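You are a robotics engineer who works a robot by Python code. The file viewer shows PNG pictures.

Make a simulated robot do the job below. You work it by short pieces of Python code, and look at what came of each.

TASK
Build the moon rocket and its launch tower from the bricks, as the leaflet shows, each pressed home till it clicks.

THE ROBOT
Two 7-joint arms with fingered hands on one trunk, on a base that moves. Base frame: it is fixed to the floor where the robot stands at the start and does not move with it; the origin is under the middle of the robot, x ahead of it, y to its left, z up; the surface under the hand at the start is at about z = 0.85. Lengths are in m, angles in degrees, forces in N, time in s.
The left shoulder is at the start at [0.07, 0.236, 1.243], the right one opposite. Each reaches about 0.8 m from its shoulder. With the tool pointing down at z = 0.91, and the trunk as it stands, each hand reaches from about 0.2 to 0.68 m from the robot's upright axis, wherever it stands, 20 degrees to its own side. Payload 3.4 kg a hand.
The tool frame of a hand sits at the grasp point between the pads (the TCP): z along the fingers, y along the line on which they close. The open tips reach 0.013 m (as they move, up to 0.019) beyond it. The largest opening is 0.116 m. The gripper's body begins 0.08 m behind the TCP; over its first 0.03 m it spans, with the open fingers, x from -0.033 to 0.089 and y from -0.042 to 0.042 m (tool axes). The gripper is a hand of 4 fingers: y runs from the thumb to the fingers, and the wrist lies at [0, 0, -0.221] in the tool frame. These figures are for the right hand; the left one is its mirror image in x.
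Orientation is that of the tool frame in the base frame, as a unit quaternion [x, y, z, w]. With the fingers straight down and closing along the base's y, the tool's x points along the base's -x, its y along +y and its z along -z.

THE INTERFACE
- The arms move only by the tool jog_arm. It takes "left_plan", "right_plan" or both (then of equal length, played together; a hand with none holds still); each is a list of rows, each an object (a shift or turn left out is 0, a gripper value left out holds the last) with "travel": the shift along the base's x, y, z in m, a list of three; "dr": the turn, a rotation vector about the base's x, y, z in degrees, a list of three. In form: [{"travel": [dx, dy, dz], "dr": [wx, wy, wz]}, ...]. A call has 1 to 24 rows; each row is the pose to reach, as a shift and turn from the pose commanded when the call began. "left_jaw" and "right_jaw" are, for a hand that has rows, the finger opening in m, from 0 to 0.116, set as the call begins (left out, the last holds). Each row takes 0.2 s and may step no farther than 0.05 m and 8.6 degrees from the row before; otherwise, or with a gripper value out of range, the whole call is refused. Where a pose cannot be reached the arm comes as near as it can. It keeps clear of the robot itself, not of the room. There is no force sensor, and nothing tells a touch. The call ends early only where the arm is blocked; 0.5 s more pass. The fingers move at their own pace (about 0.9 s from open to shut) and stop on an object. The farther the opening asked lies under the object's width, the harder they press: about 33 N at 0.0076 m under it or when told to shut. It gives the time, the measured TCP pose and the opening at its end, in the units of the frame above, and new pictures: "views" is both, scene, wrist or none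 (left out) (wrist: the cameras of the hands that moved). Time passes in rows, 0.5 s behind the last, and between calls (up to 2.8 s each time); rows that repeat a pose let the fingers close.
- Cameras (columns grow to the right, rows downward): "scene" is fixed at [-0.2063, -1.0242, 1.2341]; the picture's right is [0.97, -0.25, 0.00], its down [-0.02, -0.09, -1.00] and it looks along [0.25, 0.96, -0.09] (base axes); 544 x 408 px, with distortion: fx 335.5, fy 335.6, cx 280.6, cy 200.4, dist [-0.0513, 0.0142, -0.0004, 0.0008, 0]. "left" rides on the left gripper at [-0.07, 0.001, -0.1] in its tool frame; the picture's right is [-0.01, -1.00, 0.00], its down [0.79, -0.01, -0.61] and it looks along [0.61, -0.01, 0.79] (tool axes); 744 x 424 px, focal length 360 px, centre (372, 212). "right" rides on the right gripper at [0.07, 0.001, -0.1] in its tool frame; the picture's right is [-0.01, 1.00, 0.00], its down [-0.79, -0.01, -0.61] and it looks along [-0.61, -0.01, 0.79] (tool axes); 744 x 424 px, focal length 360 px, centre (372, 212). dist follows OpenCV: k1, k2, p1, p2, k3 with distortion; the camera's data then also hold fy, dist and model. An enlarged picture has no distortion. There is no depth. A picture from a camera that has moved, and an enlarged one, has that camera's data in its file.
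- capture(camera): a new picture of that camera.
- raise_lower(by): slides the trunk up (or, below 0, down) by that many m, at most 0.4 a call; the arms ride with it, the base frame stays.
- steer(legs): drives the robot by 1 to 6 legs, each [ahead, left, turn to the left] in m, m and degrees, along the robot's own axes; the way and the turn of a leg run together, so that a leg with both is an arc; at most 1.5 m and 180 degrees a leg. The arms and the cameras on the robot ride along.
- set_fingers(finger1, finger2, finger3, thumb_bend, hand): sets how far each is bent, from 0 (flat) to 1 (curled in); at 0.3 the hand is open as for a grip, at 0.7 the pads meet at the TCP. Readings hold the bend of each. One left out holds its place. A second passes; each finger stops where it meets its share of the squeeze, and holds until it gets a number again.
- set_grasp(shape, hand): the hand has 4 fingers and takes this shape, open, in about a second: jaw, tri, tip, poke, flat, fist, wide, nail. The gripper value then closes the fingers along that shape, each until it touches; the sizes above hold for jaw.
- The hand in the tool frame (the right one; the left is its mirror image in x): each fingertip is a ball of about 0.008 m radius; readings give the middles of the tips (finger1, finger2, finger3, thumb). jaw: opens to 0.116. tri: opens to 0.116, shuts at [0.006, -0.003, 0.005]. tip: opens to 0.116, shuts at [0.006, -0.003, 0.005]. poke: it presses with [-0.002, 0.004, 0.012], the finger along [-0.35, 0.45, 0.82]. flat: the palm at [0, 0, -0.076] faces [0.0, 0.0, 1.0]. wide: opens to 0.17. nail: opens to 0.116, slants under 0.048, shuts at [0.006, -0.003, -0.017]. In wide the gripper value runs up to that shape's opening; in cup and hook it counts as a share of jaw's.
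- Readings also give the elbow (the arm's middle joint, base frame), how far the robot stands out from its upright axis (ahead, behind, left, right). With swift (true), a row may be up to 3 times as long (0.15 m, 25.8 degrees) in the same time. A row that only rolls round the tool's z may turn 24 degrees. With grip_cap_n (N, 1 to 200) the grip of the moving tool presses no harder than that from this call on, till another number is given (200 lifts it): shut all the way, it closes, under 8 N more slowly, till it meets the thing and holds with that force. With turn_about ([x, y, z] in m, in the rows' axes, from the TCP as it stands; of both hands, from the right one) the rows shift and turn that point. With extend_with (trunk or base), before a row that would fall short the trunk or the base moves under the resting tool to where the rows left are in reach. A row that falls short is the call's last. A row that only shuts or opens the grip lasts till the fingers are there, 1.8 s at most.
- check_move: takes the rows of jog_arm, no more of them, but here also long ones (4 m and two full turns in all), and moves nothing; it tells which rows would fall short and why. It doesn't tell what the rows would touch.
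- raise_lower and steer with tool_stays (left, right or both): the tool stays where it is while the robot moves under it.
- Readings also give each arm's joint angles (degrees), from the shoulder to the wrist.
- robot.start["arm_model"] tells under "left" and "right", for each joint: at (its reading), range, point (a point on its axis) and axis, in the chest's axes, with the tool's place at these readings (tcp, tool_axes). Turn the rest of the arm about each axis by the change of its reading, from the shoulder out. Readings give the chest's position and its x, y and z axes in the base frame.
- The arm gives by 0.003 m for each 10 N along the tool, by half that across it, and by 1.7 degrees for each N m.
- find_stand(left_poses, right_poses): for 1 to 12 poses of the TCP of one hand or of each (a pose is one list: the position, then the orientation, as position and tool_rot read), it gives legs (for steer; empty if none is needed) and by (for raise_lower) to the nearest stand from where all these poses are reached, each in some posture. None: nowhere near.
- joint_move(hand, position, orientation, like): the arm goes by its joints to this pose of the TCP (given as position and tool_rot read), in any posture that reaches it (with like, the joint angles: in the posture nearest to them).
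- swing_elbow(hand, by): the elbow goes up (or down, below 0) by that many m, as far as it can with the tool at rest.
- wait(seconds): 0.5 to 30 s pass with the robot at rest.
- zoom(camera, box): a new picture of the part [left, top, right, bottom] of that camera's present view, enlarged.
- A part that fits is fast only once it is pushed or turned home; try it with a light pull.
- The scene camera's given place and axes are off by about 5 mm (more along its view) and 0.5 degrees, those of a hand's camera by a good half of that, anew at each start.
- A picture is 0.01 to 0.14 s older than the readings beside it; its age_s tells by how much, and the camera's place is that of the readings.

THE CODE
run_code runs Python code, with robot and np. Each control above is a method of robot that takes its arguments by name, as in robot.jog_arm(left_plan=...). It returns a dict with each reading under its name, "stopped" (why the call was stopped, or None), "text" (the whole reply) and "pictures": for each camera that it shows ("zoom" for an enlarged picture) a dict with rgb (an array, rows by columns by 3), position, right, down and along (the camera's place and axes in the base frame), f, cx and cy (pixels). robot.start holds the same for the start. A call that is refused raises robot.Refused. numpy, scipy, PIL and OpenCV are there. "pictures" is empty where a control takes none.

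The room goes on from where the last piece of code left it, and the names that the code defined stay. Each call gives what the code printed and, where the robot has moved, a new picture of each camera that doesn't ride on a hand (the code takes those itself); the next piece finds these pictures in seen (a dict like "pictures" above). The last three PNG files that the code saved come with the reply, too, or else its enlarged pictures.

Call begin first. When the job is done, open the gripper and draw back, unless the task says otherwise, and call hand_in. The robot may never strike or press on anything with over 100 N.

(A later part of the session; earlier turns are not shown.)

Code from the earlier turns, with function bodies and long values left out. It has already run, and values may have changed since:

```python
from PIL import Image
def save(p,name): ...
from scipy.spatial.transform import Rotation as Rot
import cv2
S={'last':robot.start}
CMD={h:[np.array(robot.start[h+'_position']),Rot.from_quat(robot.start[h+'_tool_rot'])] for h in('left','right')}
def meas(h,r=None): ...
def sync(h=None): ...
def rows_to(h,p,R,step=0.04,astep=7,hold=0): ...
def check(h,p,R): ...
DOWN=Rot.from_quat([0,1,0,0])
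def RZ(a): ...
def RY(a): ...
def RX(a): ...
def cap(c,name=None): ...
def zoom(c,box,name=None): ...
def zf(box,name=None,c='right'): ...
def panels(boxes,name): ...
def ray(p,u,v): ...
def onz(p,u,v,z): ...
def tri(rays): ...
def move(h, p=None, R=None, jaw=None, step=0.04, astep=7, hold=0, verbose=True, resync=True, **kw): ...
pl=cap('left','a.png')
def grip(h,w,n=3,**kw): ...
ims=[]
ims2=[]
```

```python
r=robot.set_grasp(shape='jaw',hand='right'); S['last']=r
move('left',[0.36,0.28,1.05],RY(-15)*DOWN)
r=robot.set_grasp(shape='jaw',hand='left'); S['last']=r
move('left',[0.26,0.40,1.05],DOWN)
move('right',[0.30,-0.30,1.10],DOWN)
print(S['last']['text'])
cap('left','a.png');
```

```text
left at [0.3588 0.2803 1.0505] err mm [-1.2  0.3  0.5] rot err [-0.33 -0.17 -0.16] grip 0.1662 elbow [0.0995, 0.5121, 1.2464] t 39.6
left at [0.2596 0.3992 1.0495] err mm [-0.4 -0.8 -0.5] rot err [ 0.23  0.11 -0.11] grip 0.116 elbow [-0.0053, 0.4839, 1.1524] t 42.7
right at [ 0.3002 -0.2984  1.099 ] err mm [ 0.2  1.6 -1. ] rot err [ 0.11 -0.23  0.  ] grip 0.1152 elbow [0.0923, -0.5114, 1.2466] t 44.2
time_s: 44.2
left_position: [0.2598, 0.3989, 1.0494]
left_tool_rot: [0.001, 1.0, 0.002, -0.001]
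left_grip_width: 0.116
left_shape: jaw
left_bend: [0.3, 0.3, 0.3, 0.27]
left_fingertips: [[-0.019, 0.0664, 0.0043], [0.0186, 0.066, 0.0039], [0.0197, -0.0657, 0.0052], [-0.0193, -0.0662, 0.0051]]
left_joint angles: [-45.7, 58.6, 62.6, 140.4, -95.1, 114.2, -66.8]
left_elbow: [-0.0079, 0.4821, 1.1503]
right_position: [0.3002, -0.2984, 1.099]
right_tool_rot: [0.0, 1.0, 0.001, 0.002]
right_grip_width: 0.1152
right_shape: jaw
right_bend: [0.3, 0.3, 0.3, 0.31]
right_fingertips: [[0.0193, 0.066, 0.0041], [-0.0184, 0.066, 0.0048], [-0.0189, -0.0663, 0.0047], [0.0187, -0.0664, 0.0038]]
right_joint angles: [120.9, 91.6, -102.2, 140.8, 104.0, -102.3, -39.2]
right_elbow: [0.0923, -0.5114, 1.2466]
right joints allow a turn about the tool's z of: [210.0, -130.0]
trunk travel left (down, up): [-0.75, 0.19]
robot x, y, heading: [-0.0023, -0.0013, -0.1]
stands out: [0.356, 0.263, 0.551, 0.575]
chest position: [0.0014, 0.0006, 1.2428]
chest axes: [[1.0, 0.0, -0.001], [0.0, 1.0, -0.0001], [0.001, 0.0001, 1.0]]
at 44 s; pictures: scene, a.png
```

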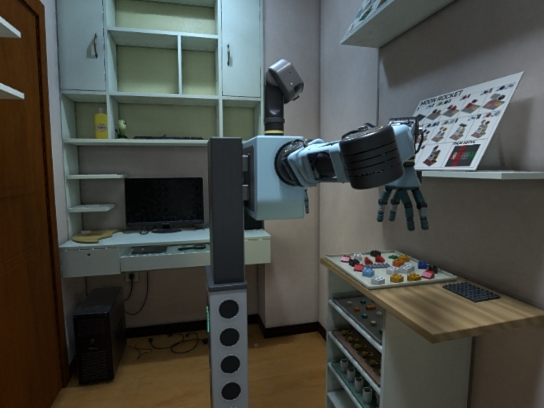

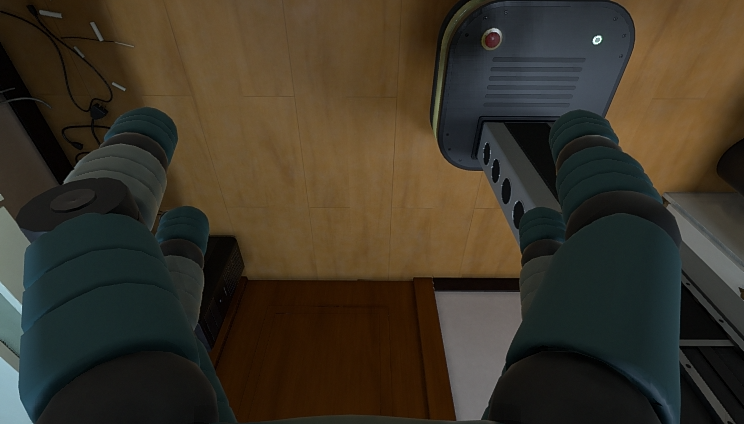

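```python
r=robot.steer(legs=[[0.05,0.19,0]]); S['last']=r; print(r['text'].split('time_s')[0], r['robot x, y, heading'])
r=robot.raise_lower(by=-0.11); S['last']=r; sync(); print(r['text'])
```

```text
[0.0514, 0.1883, -0.1]
time_s: 48.6
left_position: [0.3098, 0.5869, 0.9393]
left_tool_rot: [0.002, 1.0, 0.002, -0.001]
left_grip_width: 0.116
left_shape: jaw
left_bend: [0.3, 0.3, 0.3, 0.27]
left_fingertips: [[-0.019, 0.0664, 0.0043], [0.0186, 0.066, 0.0039], [0.0197, -0.0657, 0.0052], [-0.0193, -0.0662, 0.0051]]
left_joint angles: [-45.7, 58.5, 62.7, 140.5, -95.0, 114.3, -66.7]
left_elbow: [0.0408, 0.6702, 1.0411]
right_position: [0.3499, -0.1113, 0.9882]
right_tool_rot: [0.002, 1.0, -0.001, 0.001]
right_grip_width: 0.1152
right_shape: jaw
right_bend: [0.3, 0.3, 0.3, 0.31]
right_fingertips: [[0.0193, 0.066, 0.0041], [-0.0184, 0.066, 0.0048], [-0.0189, -0.0663, 0.0047], [0.0187, -0.0664, 0.0038]]
right_joint angles: [119.8, 91.5, -101.1, 140.7, 104.1, -102.4, -39.1]
right_elbow: [0.14, -0.3206, 1.1387]
trunk travel left (down, up): [-0.64, 0.3]
robot x, y, heading: [0.0514, 0.1883, -0.1]
stands out: [0.355, 0.263, 0.551, 0.575]
chest position: [0.051, 0.189, 1.1343]
chest axes: [[1.0, -0.0015, -0.0009], [0.0015, 1.0, -0.0001], [0.0009, 0.0001, 1.0]]
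at 49 s; pictures: scene
```

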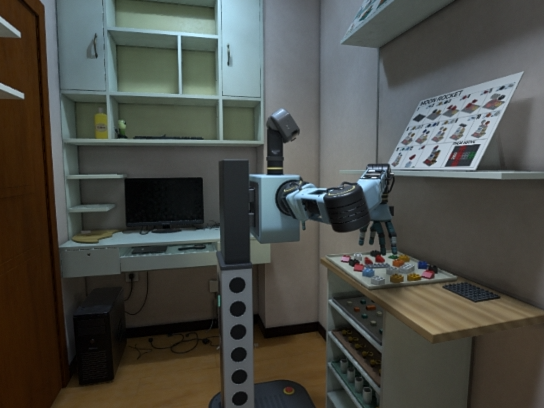

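```python
def clearance(h='right',r=None):
    r=r or S['last']; p,R=meas(h,r); w=p+R.apply([0,0,-0.221]); e=np.array(r[h+'_elbow'])
    def dist(q):
        dx=max(0.49-q[0],0); dy=max(-0.407-q[1],0); dz=max(1.21-q[2],q[2]-1.56,0); return np.sqrt(dx*dx+dy*dy+dz*dz)
    return round(min(dist(w+(e-w)*t)-(0.05+0.015*t) for t in np.linspace(0,1,20)),3)
move('right',[0.40,-0.23,0.97],DOWN); print(clearance())
move('right',[0.42,-0.23,0.91],DOWN); print(clearance())
move('right',[0.50,-0.23,0.90],DOWN); print(clearance())
zoom('scene',[330,140,530,310],'a.png'); cap('right','b.png');
```

```text
right at [ 0.3991 -0.2302  0.9705] err mm [-0.9 -0.2  0.5] rot err [ 0.   -0.11 -0.11] grip 0.1153 elbow [0.1123, -0.3249, 1.129] t 50.0
0.043
right at [ 0.4209 -0.2291  0.9118] err mm [0.9 0.9 1.8] rot err [0.   0.11 0.34] grip 0.1153 elbow [0.1291, -0.3224, 1.1294] t 51.0
0.053
right at [ 0.4992 -0.2307  0.8984] err mm [-0.8 -0.7 -1.6] rot err [-0.11  0.11 -0.11] grip 0.1153 elbow [0.204, -0.3064, 1.1528] t 52.2
0.038
at 52 s; pictures: scene, a.png, b.png
```

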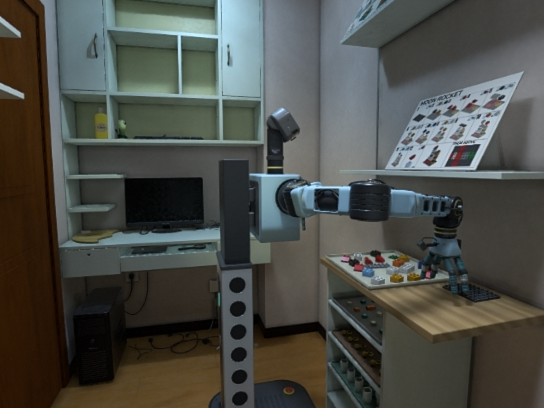

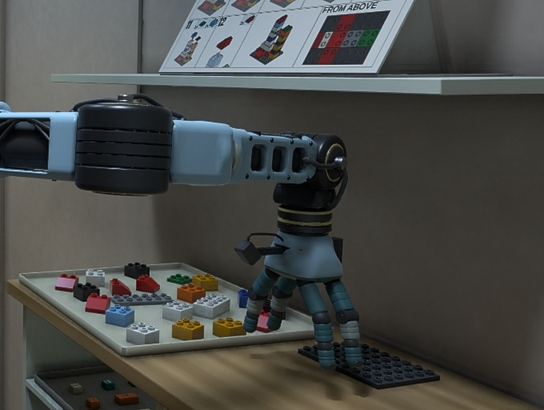

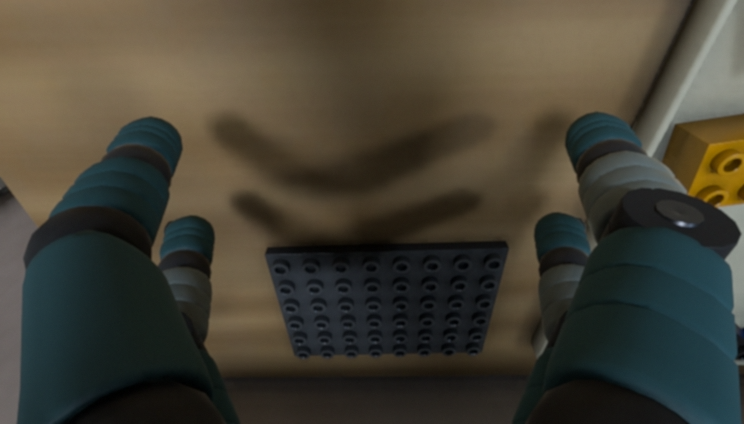

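```python
def proj(p,X):
    d=np.atleast_2d(X)-p['position']; z=d@p['along']
    return np.stack([p['cx']+p['f']*(d@p['right'])/z,p['cy']+p.get('fy',p['f'])*(d@p['down'])/z],1)
move('right',[0.575,-0.225,0.90],DOWN); print(clearance())
p=cap('right','a.png')
q=zoom('right',[210,110,540,298],'b.png')
print({k:v for k,v in q.items() if k!='rgb'}); print(S['last']['right_position'],S['last']['right_tool_rot'])
q2=zoom('right',[320,150,444,221],'c.png');print({k:v for k,v in q2.items() if k!='rgb'})
```

```text
right at [ 0.5742 -0.226   0.9016] err mm [-0.8 -1.   1.6] rot err [ 0.    0.23 -0.11] grip 0.1153 elbow [0.274, -0.2728, 1.1613] t 53.3
0.021
{'position': array([ 0.5056, -0.2246,  1.0005]), 'right': array([ 0.0101,  0.9999, -0.0015]), 'down': array([ 0.7971, -0.0072,  0.6039]), 'along': array([ 0.6038, -0.0072, -0.7971]), 'f': 812.5, 'cx': 365.2, 'cy': 230.0, 'age_s': 0.048}
[0.5742, -0.226, 0.9016] [0.001, 1.0, 0.0, -0.002]
{'position': array([ 0.5056, -0.2246,  1.0005]), 'right': array([ 0.0101,  0.9999, -0.0015]), 'down': array([ 0.7971, -0.0072,  0.6039]), 'along': array([ 0.6038, -0.0072, -0.7971]), 'f': 2152.1, 'cx': 312.3, 'cy': 370.3, 'age_s': 0.048}
at 53 s; pictures: scene, a.png, b.png, c.png
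```

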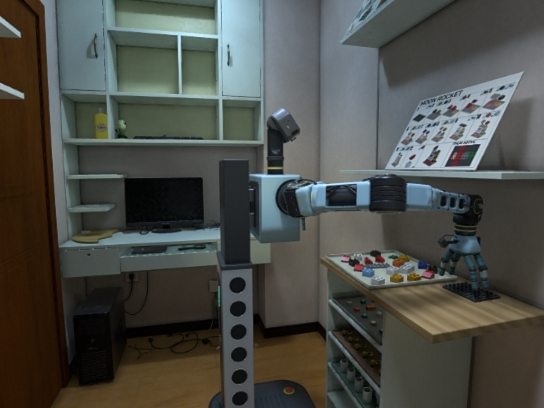

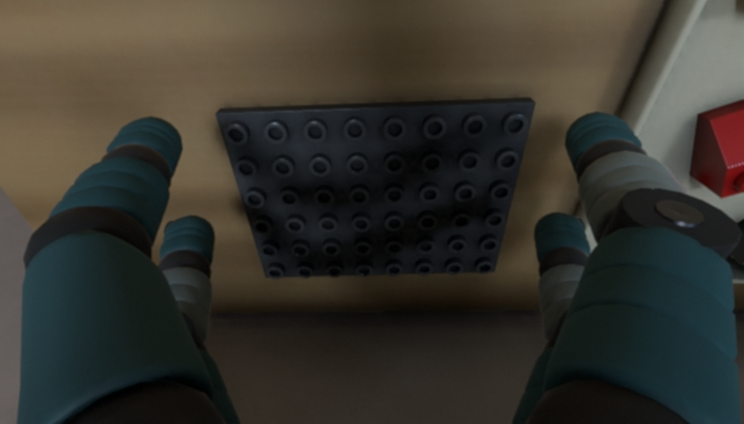

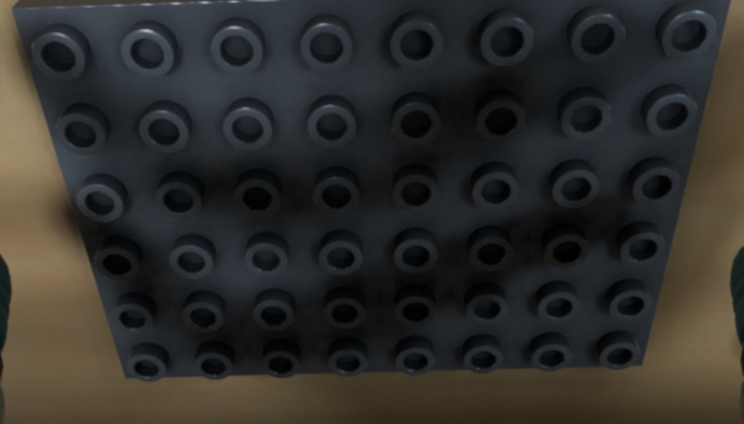

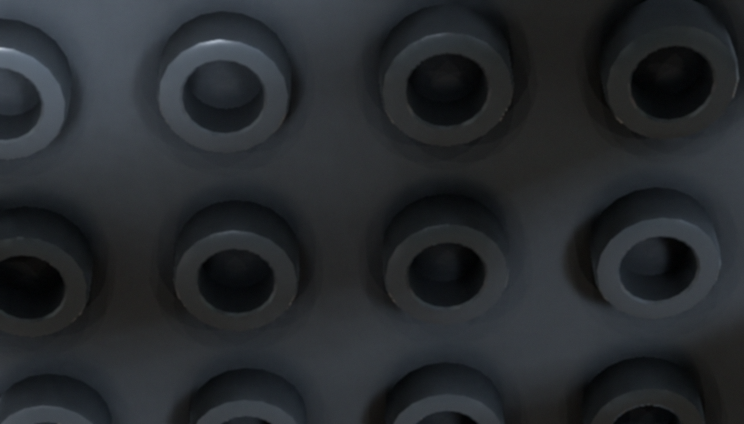

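```python
src=r'''
import numpy as np, cv2
from scipy.spatial.transform import Rotation as Rot
from scipy.ndimage import map_coordinates, gaussian_filter
from PIL import Image
DIM=dict(P=0.016,gap=0.0001,H=0.0192,HP=0.0064,ro=0.0047,ri=0.00285,hs=0.0045,lip=0.0035)
class Model:
    """origin: middle of the bottom face. kind: brick, plate, slope (low side towards +x)"""
    def __init__(s,kind,nx,ny,h=None):
        D=DIM; s.kind=kind; s.nx=nx; s.ny=ny
        s.h=h or (D['HP'] if kind=='plate' else D['H'])
        a=nx*D['P']/2-D['gap']; b=ny*D['P']/2-D['gap']; s.a=a; s.b=b; H=s.h
        if kind=='slope': prof=[(-a,0),(a,0),(a,D['lip']),(0,H),(-a,H)]
        else: prof=[(-a,0),(a,0),(a,H),(-a,H)]
        n=len(prof); N=[]
        for i in range(n):
            d=np.subtract(prof[(i+1)%n],prof[i]); d=d/np.linalg.norm(d); N.append(np.array([d[1],0,-d[0]]))
        s.planes=[(N[i],N[i]@np.array([prof[i][0],0,prof[i][1]])) for i in range(n)]+[(np.array([0,1.,0]),b),(np.array([0,-1.,0]),b)]
        E=[]
        for i in range(n):
            p,q=prof[i],prof[(i+1)%n]
            for sg in(1,-1): E.append(([p[0],sg*b,p[1]],[q[0],sg*b,q[1]],N[i],np.array([0,sg,0.])))
            E.append(([p[0],-b,p[1]],[p[0],b,p[1]],N[i],N[i-1]))
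        s.E=E; X=[];T=[];N1=[];N2=[];K=[];ID=[]
        for j,(p,q,n1,n2) in enumerate(E):
            p=np.array(p);q=np.array(q);L=np.linalg.norm(q-p); m=max(2,int(L/0.0012))
            for t in np.linspace(0.001/L,1-0.001/L,m):
                X.append(p+(q-p)*t);T.append((q-p)/L);N1.append(n1);N2.append(n2);K.append(0 if max(p[2],q[2])>1e-6 else 3);ID.append(j)
        s.studs=[]
        for i in range(nx):
            for j in range(ny):
                if kind=='slope' and i>0: continue
                c=np.array([(i-(nx-1)/2)*D['P'],(j-(ny-1)/2)*D['P'],H+D['hs']]); s.studs.append(c)
                for k,r in((1,D['ro']),(2,D['ri'])):
                    for t in np.linspace(0,2*np.pi,20,endpoint=False):
                        X.append(c+r*np.array([np.cos(t),np.sin(t),0]));T.append([-np.sin(t),np.cos(t),0]);N1.append([0,0,1]);N2.append([0,0,1]);K.append(k);ID.append(100+len(s.studs))
        s.X,s.T,s.N1,s.N2,s.K,s.ID=[np.array(v) for v in(X,T,N1,N2,K,ID)]
    def hits(s,o,Xl,eps=3e-4,studs=True):
        """are the segments o->Xl (local frame) blocked by this body"""
        d=Xl-o; L=np.linalg.norm(d,axis=1); t0=np.zeros(len(d)); t1=1-eps/L
        for n,c in s.planes:
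            den=d@n; num=(c-1e-4)-o@n
            with np.errstate(divide='ignore',invalid='ignore'): t=num/den
            t0=np.where(den<0,np.maximum(t0,t),t0); t1=np.where(den>0,np.minimum(t1,t),t1)
        hit=t0<t1
        if studs and len(s.studs)<=12:
            for c in s.studs:
                for dz in(0.0003,0.0015,0.003,0.0043):
                    with np.errstate(divide='ignore',invalid='ignore'): t=(c[2]-dz-o[2])/d[:,2]
                    q=o[:2]+d[:,:2]*t[:,None]
                    hit|=(t>0)&(t<1-eps/L)&(np.linalg.norm(q-c[:2],axis=1)<DIM['ro']+0.0004)
        return hit
def proj(p,X):
    d=np.atleast_2d(X)-p['position']; z=d@p['along']
    return np.stack([p['cx']+p['f']*(d@p['right'])/z,p['cy']+p['f']*(d@p['down'])/z],1)-0.5
def caps_hit(o,X,caps):
    hit=np.zeros(len(X),bool); d=X-o; L=np.linalg.norm(d,axis=1); u=d/L[:,None]
    for c,r in caps:
        t=np.clip(u@(c-o),0,L); hit|=np.linalg.norm(o+u*t[:,None]-c,axis=1)<r
    return hit
def visible(p,m,t,R,occ=(),caps=None,kinds=(0,1,2,3)):
    o=R.inv().apply(p['position']-t); v=o-m.X; v=v/np.linalg.norm(v,axis=1)[:,None]
    f1=(v*m.N1).sum(1);f2=(v*m.N2).sum(1)
    ok=(np.maximum(f1,f2)>0.03)&np.isin(m.K,kinds)
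    ok&=~((m.K%3==0)&(np.minimum(abs(f1),abs(f2))<0.06))
    ok&=~m.hits(o,m.X)
    W=R.apply(m.X)+t
    for (m2,t2,R2) in occ: ok&=~m2.hits(R2.inv().apply(p['position']-t2),R2.inv().apply(W-t2))
    caps=p.get('caps') if caps is None else caps
    if caps: ok&=~caps_hit(p['position'],W,caps)
    uv=proj(p,W); h,w=p['rgb'].shape[:2]
    return ok&(uv[:,0]>4)&(uv[:,0]<w-5)&(uv[:,1]>4)&(uv[:,1]<h-5)
def grads(p,sig):
    G=p.setdefault('G',{})
    if sig not in G:
        I=np.log(p['rgb'].astype(np.float32)+14)
        if sig>0: I=cv2.GaussianBlur(I,(0,0),sig)
        G[sig]=(cv2.Sobel(I,cv2.CV_32F,1,0)/8,cv2.Sobel(I,cv2.CV_32F,0,1)/8)
    return G[sig]
def samp(p,sig,uv,n):
    gx,gy=grads(p,sig); sh=uv.shape[:-1]
    u=uv[...,0].astype(np.float32).reshape(sh[0],-1); v=uv[...,1].astype(np.float32).reshape(sh[0],-1)
    a=cv2.remap(gx,u,v,cv2.INTER_LINEAR); b=cv2.remap(gy,u,v,cv2.INTER_LINEAR)
    nx=n[:,0][:,None,None];ny=n[:,1][:,None,None]
    gn=np.linalg.norm(a*nx+b*ny,axis=-1); gt=np.linalg.norm(-a*ny+b*nx,axis=-1)
    return np.maximum(gn-0.7*gt,0).reshape(sh)
def normals(p,W,Tw):
    uv=proj(p,W); d=proj(p,W+Tw*1e-4)-uv; d/=np.linalg.norm(d,axis=1)[:,None]; return uv,np.stack([-d[:,1],d[:,0]],1)
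def match(p,W,Tw,rng,sig=1.0):
    uv,n=normals(p,W,Tw); sc=p['f']/np.mean((W-p['position'])@p['along']); k=max(rng*sc,2.0)
    s=np.arange(-np.ceil(k)-1,np.ceil(k)+1.01,0.5)
    g=samp(p,sig,uv[:,None]+s[None,:,None]*n[:,None],n)
    pk=np.zeros_like(g,bool); pk[:,1:-1]=(g[:,1:-1]>=g[:,:-2])&(g[:,1:-1]>g[:,2:])
    sco=np.where(pk,np.sqrt(g)*np.exp(-0.5*(s/k)**2),0); i=np.clip(sco.argmax(1),1,len(s)-2); j=np.arange(len(g))
    a,b,c=g[j,i-1],g[j,i],g[j,i+1]; off=s[i]+0.5*np.clip(0.5*(a-c)/(a-2*b+c-1e-12),-1,1)
    w=np.where(sco.max(1)>0,b*b/(b*b+0.025**2),0)
    return uv+off[:,None]*n,n,w,sc
def fit(pics,m,t,R,free='xyzabc',rngs=(.002,.0012,.0008,.0005,.0004,.0003),occ=(),kinds=(0,1,2,3),prior=None):
    if isinstance(pics,dict): pics=[pics]
    idx=['xyzabc'.index(c) for c in free]; t=np.array(t,float); t00=t.copy(); R00=R
    for rng in rngs:
        data=[]
        for p in pics:
            ok=visible(p,m,t,R,occ,kinds=kinds)
            if ok.sum()<5: continue
            q,n,w,sc=match(p,R.apply(m.X[ok])+t,R.apply(m.T[ok]),rng)
            data.append((p,m.X[ok],q,n,w*np.where(m.K[ok]==3,0.4,1),sc))
        def res(t,R): return np.concatenate([((proj(p,R.apply(X)+t)-q)*n).sum(1)/sc for p,X,q,n,w,sc in data])
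        w0=np.concatenate([d[4] for d in data])
        for it in range(5):
            r=res(t,R); J=[]
            for k in idx:
                e=np.zeros(6); e[k]=1e-5; J.append((res(t+e[:3],Rot.from_rotvec(e[3:])*R)-r)/1e-5)
            J=np.array(J).T; w=w0/(1+(r/(rng*0.35))**2)**2
            A=J.T@(J*w[:,None]); b=-J.T@(w*r)
            if prior is not None:
                lam=(0.0005/np.array(prior)[idx])**2; dev=np.r_[t-t00,(R*R00.inv()).as_rotvec()][idx]
                A=A+np.diag(lam); b=b-lam*dev
            e=np.zeros(6); e[idx]=np.linalg.solve(A+1e-12*np.eye(len(idx)),b); t=t+e[:3]; R=Rot.from_rotvec(e[3:])*R
    r=res(t,R); inl=(abs(r)<0.0002)&(w0>0.1)
    return t,R,dict(n=len(r),inl=round(float(inl.mean()),2),rms=round(float(np.sqrt(np.mean(r[inl]**2))*1000),3))
def search(p,m,t,R,dxy=0.005,dyaw=8,step=0.0007,ystep=2.0,occ=(),axes=None):
    ok=visible(p,m,t,R,occ); X=m.X[ok][::2];T=m.T[ok][::2]; best=(-1,)
    if len(X)>400: k=len(X)//400+1; X=X[::k];T=T[::k]
    g=np.arange(-dxy,dxy+1e-9,step); axes=np.eye(3)[:2] if axes is None else np.array(axes)
    D=np.array([a*axes[0]+b*axes[1] for a in g for b in g])
    sc=p['f']/((t-p['position'])@p['along']); sig=float(max(1.0,round(sc*step*0.5)))
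    for yaw in np.arange(-dyaw,dyaw+1e-9,ystep):
        R2=Rot.from_euler('z',yaw,degrees=True)*R; W=R2.apply(X)+t
        uv,n=normals(p,W,R2.apply(T)); UV=proj(p,(W[:,None]+D[None]).reshape(-1,3)).reshape(len(W),len(D),2)
        s=samp(p,sig,UV,n)*sig; s=(s/(s+0.05)).mean(0); i=s.argmax()
        if s[i]>best[0]: best=(s[i],t+D[i],R2)
    return best[1],best[2],round(float(best[0]),3)
def draw(p,items,name=None,occ=(),gain=True):
    im=p['rgb'].astype(float)
    if gain: im=255*(im/255)**0.6
    im=np.ascontiguousarray(im.astype(np.uint8))
    for k,(m,t,R) in enumerate(items):
        ok=visible(p,m,t,R,list(occ)+[x for j,x in enumerate(items) if j!=k])
        for u,v in proj(p,R.apply(m.X[ok])+t) if ok.any() else []:
            cv2.circle(im,(int(round(u*16)),int(round(v*16))),13,[(0,255,0),(255,0,255),(0,255,255),(255,255,0)][k%4],-1,cv2.LINE_AA,4)
    if name: Image.fromarray(im).save(name)
    return im
'''
open('bv.py','w').write(src)
import importlib,sys
sys.path.insert(0,'.')
import bv; importlib.reload(bv)
from bv import Model,fit,search,draw,DIM
c=[onz(p,u,v,0.8564) for u,v in[(219,112),(534,103),(495,271),(265,277)]]; print(np.array(c))
MB=Model('plate',8,6)
t0=np.mean(c,0)-[0,0,0.0064]; R0=RZ(-90)
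t1,R1,sc=search(q,MB,t0,R0,dxy=0.004,dyaw=4,ystep=0.5); print(t1,R1.as_euler('xyz',degrees=True),sc)
t1,R1,inf=fit([q,p],MB,t1,R1); print(t1,R1.as_euler('xyz',degrees=True),inf)
draw(q,[(MB,t1,R1)],'a.png');draw(q2,[(MB,t1,R1)],'b.png');draw(p,[(MB,t1,R1)],'c.png')
r=robot.capture(camera='right'); print(r.keys())
r=robot.wait(seconds=0.5); print(r['right_position'],r['right_tool_rot'])
```

```text
[[ 0.5622 -0.2888  0.8564]
 [ 0.5596 -0.1593  0.8564]
 [ 0.6577 -0.156   0.8564]
 [ 0.6616 -0.2886  0.8564]]
[ 0.6105 -0.2237  0.85  ] [  0.   0. -89.] 0.523
[ 0.6073 -0.2234  0.8544] [  0.534   -0.2852 -88.6593] {'n': 4601, 'inl': 0.55, 'rms': 0.105}
dict_keys(['stopped', 'text', 'taken', 'pictures'])
[0.5767, -0.2253, 0.9005] [0.001, 1.0, -0.001, -0.001]
at 54 s; pictures: scene, a.png, b.png, c.png
```

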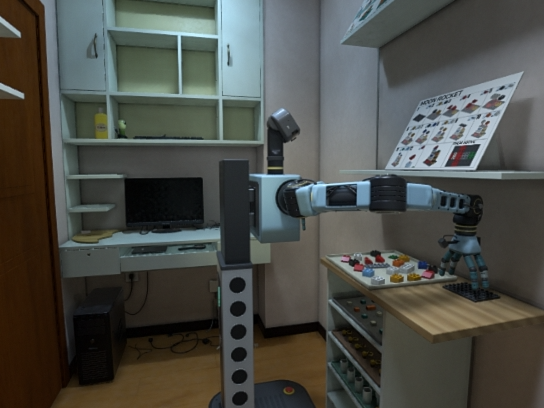

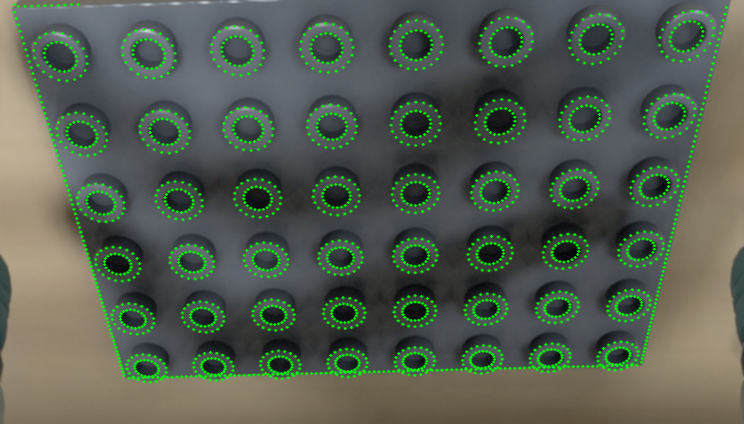

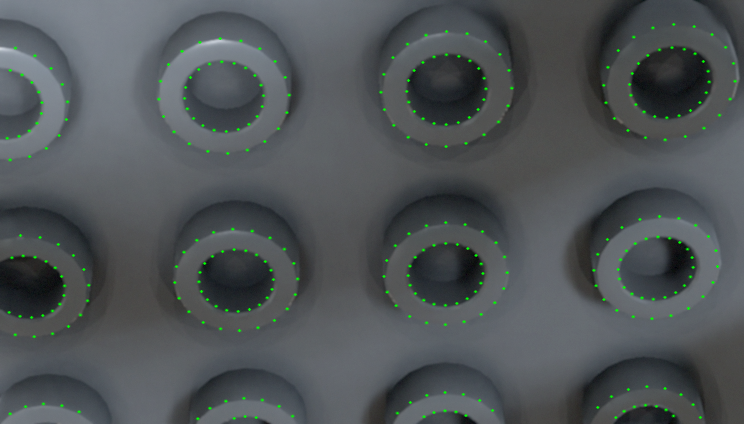

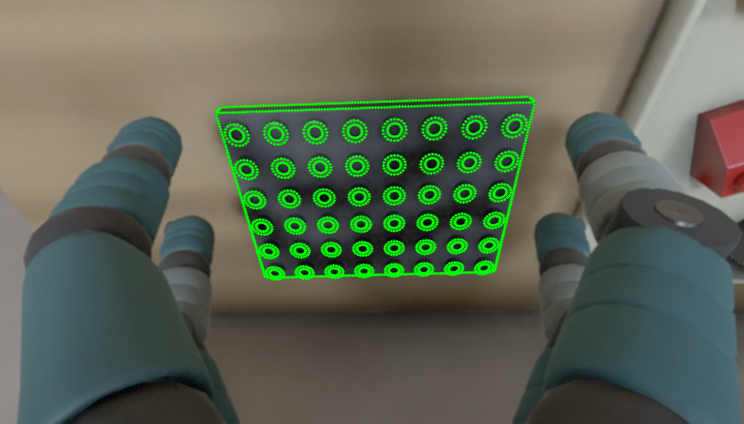

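```python
def camT(p): 
    M=np.stack([p['right'],p['down'],p['along']],1); return np.array(p['position']),Rot.from_matrix(M)
def jog(h,d,dr=(0,0,0),n=1,hold=0,**kw):
    d=np.array(d,float);dr=np.array(dr,float)
    rows=[{'travel':(d*(i+1)/n).tolist(),'dr':(dr*(i+1)/n).tolist()} for i in range(n)]; rows+=[rows[-1]]*hold
    r=robot.jog_arm(**{h+'_plan':rows},**kw); S['last']=r
    CMD[h]=[CMD[h][0]+d,Rot.from_rotvec(dr,degrees=True)*CMD[h][1]]
    first=r['text'].split('time_s')[0].strip()
    if first or r['stopped']: print('MSG:',first,r['stopped'])
    return r
ref=None
def probe(tag):
    global ref
    q=zoom('right',[205,90,545,284]); t,R,inf=fit(q,MB,t1,R1,rngs=(.002,.001,.0005,.0003))
    c,Rc=camT(q); ct=R1.apply(R.inv().apply(c-t))+t1; Rv=R1*R.inv()*Rc
    if ref is None: ref=(ct,Rv,c,Rc)
    print(tag,'tcp',S['last']['right_position'],'cam read',((c-ref[2])*1000).round(2),(Rc*ref[3].inv()).as_rotvec(degrees=True).round(2),'cam vis',((ct-ref[0])*1000).round(2),(Rv*ref[1].inv()).as_rotvec(degrees=True).round(2),inf)
for i in range(2):
    S['last']=robot.wait(seconds=0.5); probe('wait')
for d in [(1,0,0),(1,0,0),(-1,0,0),(-1,0,0),(0,0.5,0),(0,0.5,0),(0,-0.5,0),(0,-0.5,0),(0,0,-3),(0,0,3),(0,0,0)]:
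    jog('right',np.array(d)/1000); probe(str(d))
```

```text
wait tcp [0.5768, -0.2254, 0.9004] cam read [0. 0. 0.] [0. 0. 0.] cam vis [0. 0. 0.] [0. 0. 0.] {'n': 2406, 'inl': 0.83, 'rms': 0.076}
wait tcp [0.5768, -0.2254, 0.9004] cam read [0. 0. 0.] [ 0.    0.01 -0.  ] cam vis [-0.02  0.01  0.01] [-0.01  0.   -0.  ] {'n': 2406, 'inl': 0.84, 'rms': 0.079}
(1, 0, 0) tcp [0.5768, -0.2254, 0.9004] cam read [0. 0. 0.] [ 0.  0. -0.] cam vis [-0.02 -0.04  0.01] [ 0.01 -0.    0.01] {'n': 2406, 'inl': 0.84, 'rms': 0.077}
(1, 0, 0) tcp [0.5765, -0.2248, 0.9002] cam read [ 1.  -1.   0.7] [-0.01  0.07 -0.04] cam vis [ 0.9  -0.18  0.37] [ 0.02 -0.   -0.01] {'n': 2396, 'inl': 0.85, 'rms': 0.078}
(-1, 0, 0) tcp [0.5774, -0.225, 0.9011] cam read [-0.6 -0.1  0.5] [ 0.09  0.03 -0.01] cam vis [0.1  0.   0.06] [-0.   -0.    0.01] {'n': 2406, 'inl': 0.84, 'rms': 0.077}
(-1, 0, 0) tcp [0.5758, -0.2243, 0.9] cam read [-1.2 -0.9  0.5] [ 0.03  0.07 -0.01] cam vis [-0.49  0.19 -0.13] [-0.   -0.01  0.  ] {'n': 2406, 'inl': 0.84, 'rms': 0.079}
(0, 0.5, 0) tcp [0.5756, -0.2243, 0.8999] cam read [-1.3 -0.9  0.4] [ 0.04  0.09 -0.01] cam vis [-0.78  0.24 -0.34] [ 0.01 -0.01  0.  ] {'n': 2406, 'inl': 0.84, 'rms': 0.077}
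(0, 0.5, 0) tcp [0.5756, -0.2241, 0.9003] cam read [-1.3 -0.7  0.8] [ 0.04  0.09 -0.01] cam vis [-0.78  0.46  0.06] [ 0.01 -0.01 -0.  ] {'n': 2406, 'inl': 0.85, 'rms': 0.078}
(0, -0.5, 0) tcp [0.5757, -0.2241, 0.9003] cam read [-1.2 -0.6  0.8] [ 0.04  0.08 -0.  ] cam vis [-0.71  0.5   0.1 ] [ 0.   -0.01  0.  ] {'n': 2406, 'inl': 0.85, 'rms': 0.078}
(0, -0.5, 0) tcp [0.5764, -0.2258, 0.8999] cam read [-0.2 -0.4  1.4] [0.09 0.06 0.03] cam vis [-0.85  0.1   0.3 ] [-0.  0. -0.] {'n': 2406, 'inl': 0.84, 'rms': 0.079}
(0, 0, -3) tcp [0.5751, -0.2244, 0.8971] cam read [-1.2 -0.5 -2.4] [0.04 0.05 0.04] cam vis [-0.79  0.02 -3.02] [ 0.    0.   -0.01] {'n': 2394, 'inl': 0.84, 'rms': 0.077}
(0, 0, 3) tcp [0.5748, -0.226, 0.9007] cam read [ 0.3 -1.7  0.5] [ 0.01  0.05 -0.04] cam vis [ 4.52 -1.95  3.55] [0.33 1.83 0.13] {'n': 2406, 'inl': 0.34, 'rms': 0.107}
(0, 0, 0) tcp [0.5748, -0.226, 0.9008] cam read [ 0.4 -1.7  0.6] [ 0.01  0.06 -0.05] cam vis [ 4.77 -1.24  3.93] [0.1  1.91 0.04] {'n': 2406, 'inl': 0.34, 'rms': 0.102}
at 60 s; pictures: scene, 118_zoom.png, 120_zoom.png, 122_zoom.png
```

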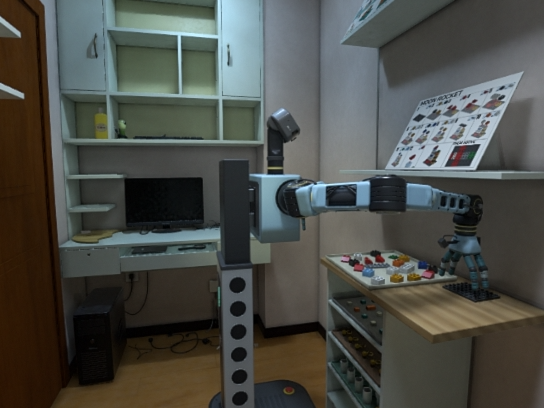

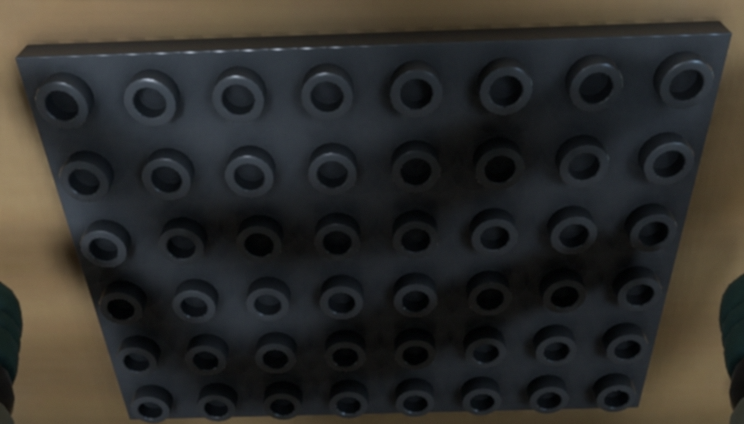

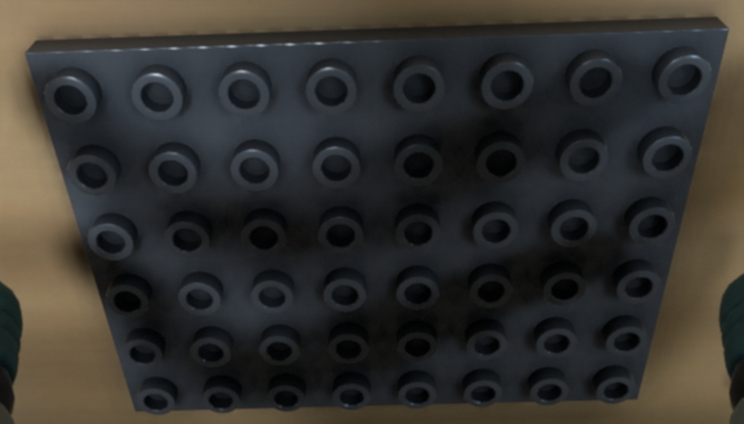

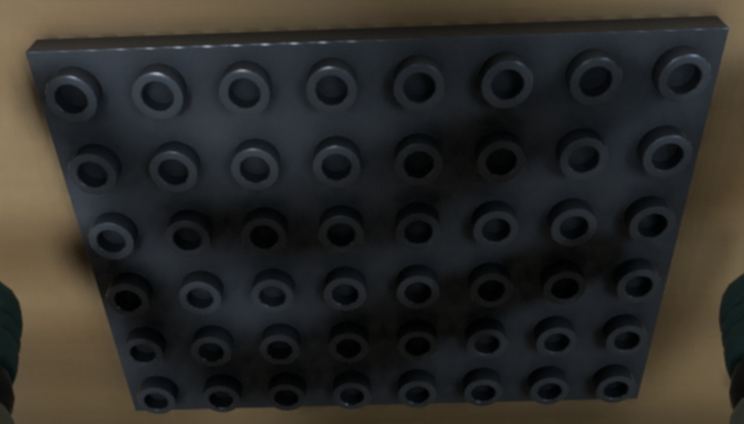

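```python
_move=move
def move(h,p=None,R=None,**kw):
    kw.setdefault('resync',False); return _move(h,p,R,**kw)
XC=[np.zeros(3),Rot.identity()]   # true camera = read camera * XC
def fixcam(p):
    if 'raw' not in p: p['raw']=camT(p)
    c,Rc=p['raw']; setcam(p,c+Rc.apply(XC[0]),Rc*XC[1]); return p
def setcam(p,c,Rc):
    M=Rc.as_matrix(); p['position']=np.array(c); p['right'],p['down'],p['along']=M[:,0],M[:,1],M[:,2]
def fingercaps(h='right',ang=None):
    p,R=meas(h); caps=[]
    for tip in S['last'][h+'_fingertips']:
        tip=np.array(tip); s=np.sign(tip[1]); kn=np.array([tip[0],s*(0.047+0.25*(abs(tip[1])-0.024)),-0.042]); rt=np.array([tip[0],s*0.028,-0.085])
        for t in np.linspace(0,1,14): caps.append((p+R.apply(tip+(kn-tip)*t),0.0095+0.003*t))
        for t in np.linspace(0,1,10): caps.append((p+R.apply(kn+(rt-kn)*t),0.0135))
    return caps
def look(pts,margin=0.006,p=None):
    p=p or fixcam(cap('right'))
    uv=proj(p,pts); sc=p['f']/np.min((pts-p['position'])@p['along']); lo=uv.min(0)-margin*sc; hi=uv.max(0)+margin*sc
    c=(lo+hi)/2; w=min(max(hi[0]-lo[0],(hi[1]-lo[1])*744/424,124),744); hh=w*424/744
    c=np.clip(c,[w/2,hh/2],[744-w/2,424-hh/2])
    q=fixcam(zoom('right',[c[0]-w/2,c[1]-hh/2,c[0]+w/2,c[1]+hh/2])); q['caps']=fingercaps(); return q
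def wpts(m,t,R): return R.apply(m.X[::3])+t
CAL=[]
def calshot():
    q=look(wpts(MB,t1,R1),0.008)
    t,R,s=search(q,MB,t1,R1,dxy=0.008,dyaw=1,ystep=1,step=0.0007)
    t,R,inf=fit(q,MB,t,R,rngs=(.002,.0015,.001,.001,.0006,.0004,.0003)); print(t,R.as_euler('xyz',degrees=True).round(2),s,inf)
    CAL.append((q,t,R,inf,meas('right')))
calshot()
for pos,yaw,tilt in [((0.59,-0.225,0.905),-30,0),((0.60,-0.235,0.905),-60,0),((0.605,-0.24,0.905),-90,0),((0.605,-0.24,0.92),-110,-20),((0.60,-0.23,0.92),-60,-20),((0.60,-0.225,0.91),0,-12),((0.60,-0.225,0.92),45,-20)]:
    move('right',pos,RY(tilt)*RZ(yaw)*DOWN,hold=1); print(clearance(),S['last']['right_joint angles']); calshot()
draw(CAL[3][0],[(MB,*CAL[3][1:3])],'a.png');draw(CAL[-1][0],[(MB,*CAL[-1][1:3])],'b.png');
```

```text
[ 0.6081 -0.224   0.8552] [  0.31  -0.13 -88.7 ] 0.612 {'n': 2406, 'inl': 0.83, 'rms': 0.085}
right at [ 0.5916 -0.2232  0.9056] err mm [1.6 1.8 0.6] rot err [-0.33  0.09 -0.02] grip 0.1153 elbow [0.2861, -0.2614, 1.167] t 61.6
0.014 [103.4, 56.7, -112.3, 71.4, 100.4, -81.9, -47.5]
[ 0.6077 -0.2201  0.8549] [  0.17  -0.23 -88.6 ] 0.706 {'n': 2313, 'inl': 0.73, 'rms': 0.099}
right at [ 0.6012 -0.2343  0.9051] err mm [1.2 0.7 0.1] rot err [-0.18  0.37 -0.  ] grip 0.1153 elbow [0.2971, -0.2542, 1.1604] t 63.2
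0.015 [101.6, 54.6, -110.9, 65.8, 100.8, -82.6, -20.7]
[ 0.6086 -0.2217  0.8549] [ -0.05  -0.18 -88.61] 0.659 {'n': 1882, 'inl': 0.72, 'rms': 0.094}
right at [ 0.6063 -0.2396  0.9058] err mm [1.3 0.4 0.8] rot err [-0.24  0.24 -0.  ] grip 0.1153 elbow [0.3029, -0.2486, 1.169] t 64.7
0.01 [104.0, 52.7, -115.8, 63.0, 104.1, -81.2, 7.3]
[ 0.6096 -0.2206  0.8547] [ -0.03  -0.1  -88.57] 0.707 {'n': 1678, 'inl': 0.75, 'rms': 0.093}
right at [ 0.6063 -0.2405  0.9193] err mm [ 1.3 -0.5 -0.7] rot err [-0.19  0.02 -0.14] grip 0.1153 elbow [0.2326, -0.2997, 1.1612] t 66.4
0.025 [109.2, 70.8, -114.9, 89.1, 90.0, -64.3, 38.4]
[ 0.6093 -0.2226  0.8557] [ -0.07  -0.07 -88.7 ] 0.652 {'n': 1842, 'inl': 0.7, 'rms': 0.096}
right at [ 0.6011 -0.2307  0.9209] err mm [ 1.1 -0.7  0.9] rot err [-0.01 -0.06 -0.05] grip 0.1153 elbow [0.2291, -0.2978, 1.1606] t 68.8
0.025 [108.6, 71.6, -114.1, 91.8, 88.7, -64.6, -9.6]
[ 0.6067 -0.2211  0.8542] [ -0.06  -0.15 -88.65] 0.661 {'n': 1887, 'inl': 0.57, 'rms': 0.104}
right at [ 0.601  -0.2255  0.9102] err mm [ 1.  -0.5  0.2] rot err [ 0.26  0.07 -0.32] grip 0.1153 elbow [0.254, -0.2816, 1.163] t 71.1
0.021 [108.3, 64.8, -115.3, 83.6, 95.4, -70.7, -72.6]
[ 0.6073 -0.2232  0.8542] [  0.35  -0.13 -88.7 ] 0.706 {'n': 2267, 'inl': 0.82, 'rms': 0.086}
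right at [ 0.6006 -0.2252  0.9192] err mm [ 0.6 -0.2 -0.8] rot err [ 0.24  0.26 -0.21] grip 0.1153 elbow [0.2291, -0.298, 1.1616] t 73.1
0.026 [107.2, 71.4, -112.4, 92.2, 88.2, -65.2, -113.5]
[ 0.6059 -0.2245  0.8544] [  0.11   0.07 -88.6 ] 0.695 {'n': 1980, 'inl': 0.55, 'rms': 0.102}
at 73 s; pictures: scene, a.png, b.png
```

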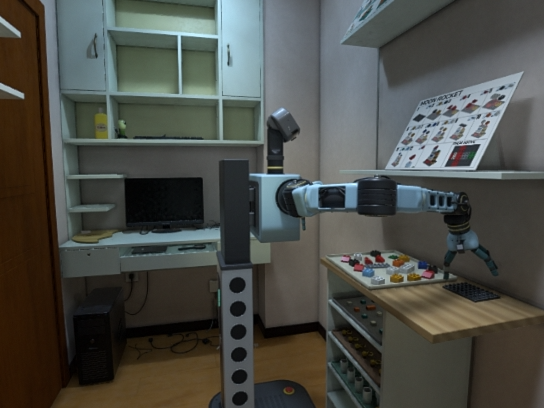

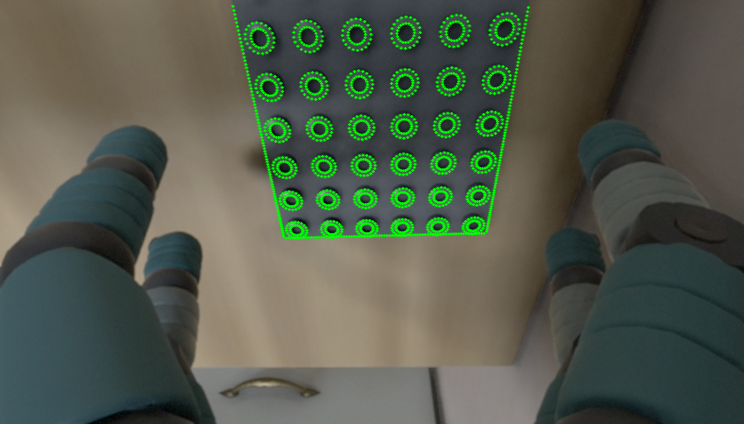

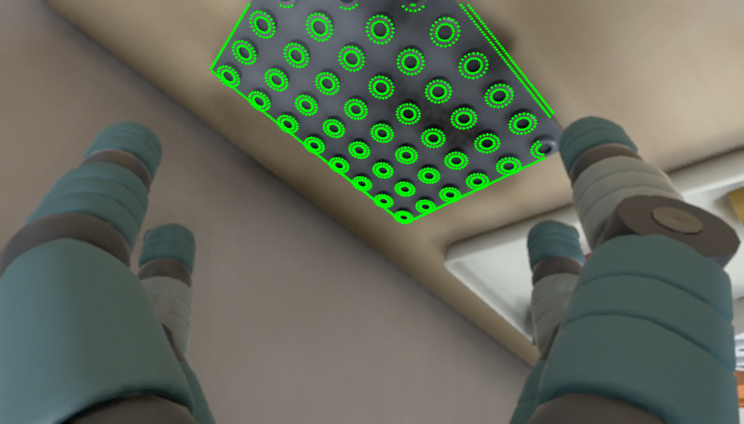

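```python
def cost(pics,m):
    tot=[]
    for q,t,R in pics:
        t,R,inf=fit(q,m,t,R,rngs=(.0006,.0004,.0003))
        ok=bv.visible(q,m,t,R); W=R.apply(m.X[ok])+t; qq,n,w,sc=bv.match(q,W,R.apply(m.T[ok]),0.0004)
        r=((bv.proj(q,W)-qq)*n).sum(1)/sc; tot.append(np.sum(w*np.exp(-0.5*(r/0.00012)**2))/len(w))
    return np.mean(tot)
pics=[(c[0],c[1],c[2]) for c in CAL[:7]]
for k,vals in [('ro',[.0045,.0046,.0047,.0048,.0049]),('ri',[.0027,.0028,.0029,.003,.0031]),('hs',[.004,.0042,.0044,.0046,.0048]),('gap',[0,.0001,.0002,.0003,.0004]),('HP',[.0058,.0061,.0064,.0067,.007])]:
    cs=[]
    for v in vals:
        DIM[k]=v; cs.append(cost(pics,Model('plate',8,6)))
    DIM[k]=vals[int(np.argmax(cs))]; print(k,np.round(cs,4),DIM[k])
move('right',(0.585,-0.225,0.90),DOWN,hold=1)
zoom('right',[170,70,294,141],'a.png'); zoom('right',[90,95,214,166],'b.png'); zoom('right',[540,95,664,166],'c.png');
```

```text
ro [0.5281 0.5718 0.5611 0.5187 0.4747] 0.0046
ri [0.5125 0.5719 0.5451 0.453  0.3758] 0.0028
hs [0.5355 0.5541 0.5689 0.5716 0.5624] 0.0046
gap [0.5609 0.5716 0.5782 0.5734 0.5557] 0.0002
HP [0.583  0.5808 0.5782 0.5764 0.5752] 0.0058
right at [ 0.5859 -0.2247  0.9   ] err mm [0.9 0.3 0. ] rot err [0. 0. 0.] grip 0.1153 elbow [0.2819, -0.2646, 1.1646] t 75.3
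at 75 s; pictures: scene, a.png, b.png, c.png
```

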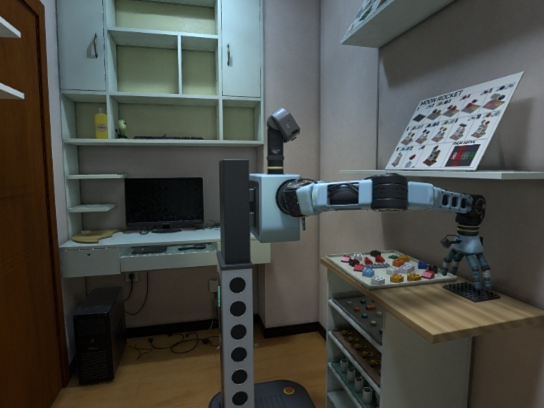

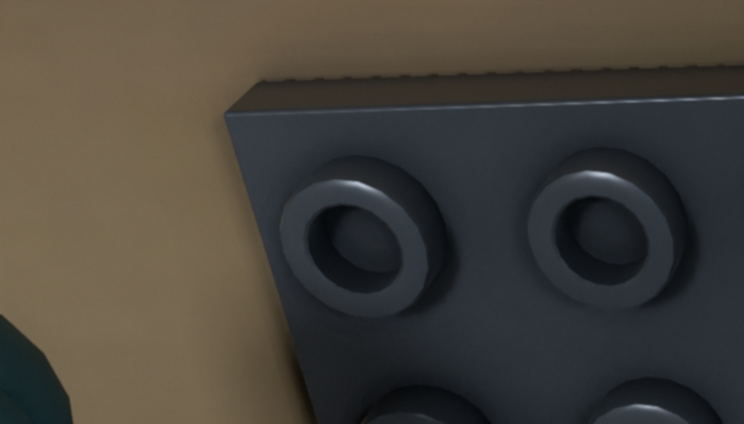

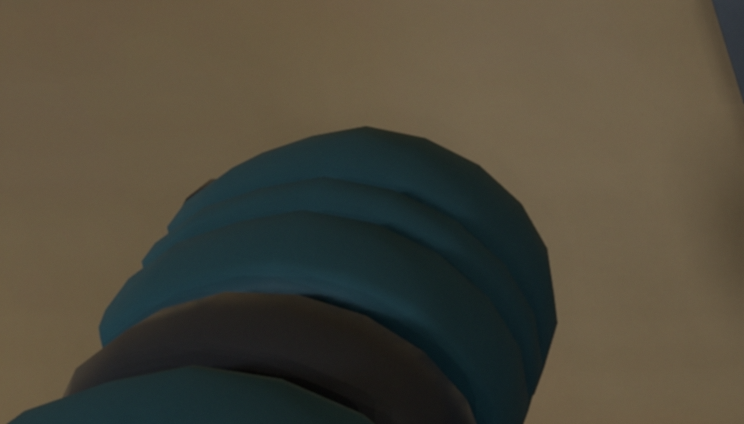

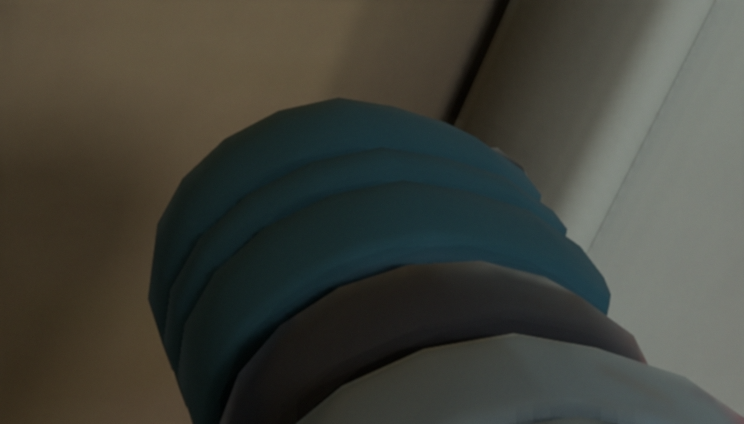

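```python
from scipy.optimize import least_squares
DIM.update(ro=.00463,ri=.00282,hs=.0045,gap=.0002,HP=.0062); MB=Model('plate',8,6)
t1,R1=CAL[0][1:3]; calshot()
NOM=None
def solve_he(groups):
    obs=[]
    for g,CALg in enumerate(groups):
        for q,t,R,inf,tcp in CALg:
            c,Rc=camT(q); obs.append((g,q['raw'],Rc.inv().apply(t-c),Rc.inv()*R))
    def f(x):
        out=[]
        for g,(c,Rc),tl,Rl in obs:
            y=x[6+4*g:10+4*g]
            c2=c+Rc.apply(x[:3]); R2=Rc*Rot.from_rotvec(x[3:6])
            out+=list((c2+R2.apply(tl)-y[:3])/0.0007)+list((R2*Rl*RZ(y[3]).inv()).as_rotvec(degrees=True)/0.1)
        return np.r_[out,x[:3]/0.003,x[3:6]/0.006]
    x0=np.r_[np.zeros(6),np.concatenate([np.r_[g[0][1],g[0][2].as_euler('xyz',degrees=True)[2]] for g in groups])]
    s=least_squares(f,x0,loss='soft_l1',x_scale='jac'); sd=np.sqrt(np.diag(np.linalg.inv(s.jac.T@s.jac)))
    print('X mm',s.x[:3]*1000,'+-',sd[:3]*1000,'deg',np.degrees(s.x[3:6]),'+-',np.degrees(sd[3:6]),'plates',s.x[6:],'rms',np.sqrt(np.mean(s.fun**2)))
    return s.x
CAL=[(q,)+fit(q,MB,t,R,rngs=(.001,.0006,.0004,.0003))+(tcp,) for q,t,R,inf,tcp in CAL]
x=solve_he([CAL])
# nominal camera in the tool frame
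rel=[(tcp[1].inv().apply(q['raw'][0]-tcp[0]),(tcp[1].inv()*q['raw'][1]).as_quat(canonical=True)) for q,t,R,inf,tcp in CAL]
print(np.mean([r[0] for r in rel],0),np.std([r[0] for r in rel],0)); RCN=Rot.from_quat([r[1] for r in rel]).mean(); print(RCN.as_matrix().T)
XC=[x[:3],Rot.from_rotvec(x[3:6])]
PCN=np.array([0.07,0.001,-0.1])
def toolcam(q):
    # picture with the camera placed in the tool frame
    d=dict(q); setcam(d,PCN+RCN.apply(XC[0]),RCN*XC[1]); d.pop('caps',None); return d
print('cam in tool',PCN+RCN.apply(XC[0]))
grip('right',0.032); q=toolcam(zoom('right',[230,100,514,262]))
im=np.ascontiguousarray((255*(q['rgb']/255)**0.6).astype(np.uint8))
for sx in(1,-1):
    for sy in(1,-1):
        c=np.array([0.019*sx,0.024*sy,0.005]); d=c-q['position']; d/=np.linalg.norm(d); a=np.cross(d,[0,1,0]);a/=np.linalg.norm(a);b=np.cross(d,a)
        for u,v in proj(q,np.array([c+0.008*(a*np.cos(t)+b*np.sin(t)) for t in np.linspace(0,6.28,50)])): cv2.circle(im,(int(u),int(v)),1,(255,255,0),-1)
Image.fromarray(im).save('a.png'); print(S['last']['right_fingertips'],S['last']['right_grip_width'])
```

```text
[ 0.6079 -0.2222  0.8561] [  0.39  -0.07 -88.58] 0.661 {'n': 2406, 'inl': 0.85, 'rms': 0.084}
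X mm [-0.4847 -0.3377  4.8071] +- [0.5649 1.0993 1.5476] deg [0.2401 0.0592 0.008 ] +- [0.0485 0.1255 0.1409] plates [  0.6095  -0.2233   0.851  -88.5767] rms 0.8514773021778416
[ 0.0693  0.0004 -0.1   ] [0.0007 0.0005 0.0008]
[[-0.0089  1.     -0.0004]
 [-0.7954 -0.0073 -0.6061]
 [-0.6061 -0.0051  0.7954]]
cam in tool [ 0.0674  0.0005 -0.096 ]
[[0.019, 0.0239, 0.005], [-0.0194, 0.0232, 0.0046], [-0.0188, -0.0244, 0.0057], [0.0186, -0.0236, 0.0043]] 0.0317
at 78 s; pictures: scene, a.png
```

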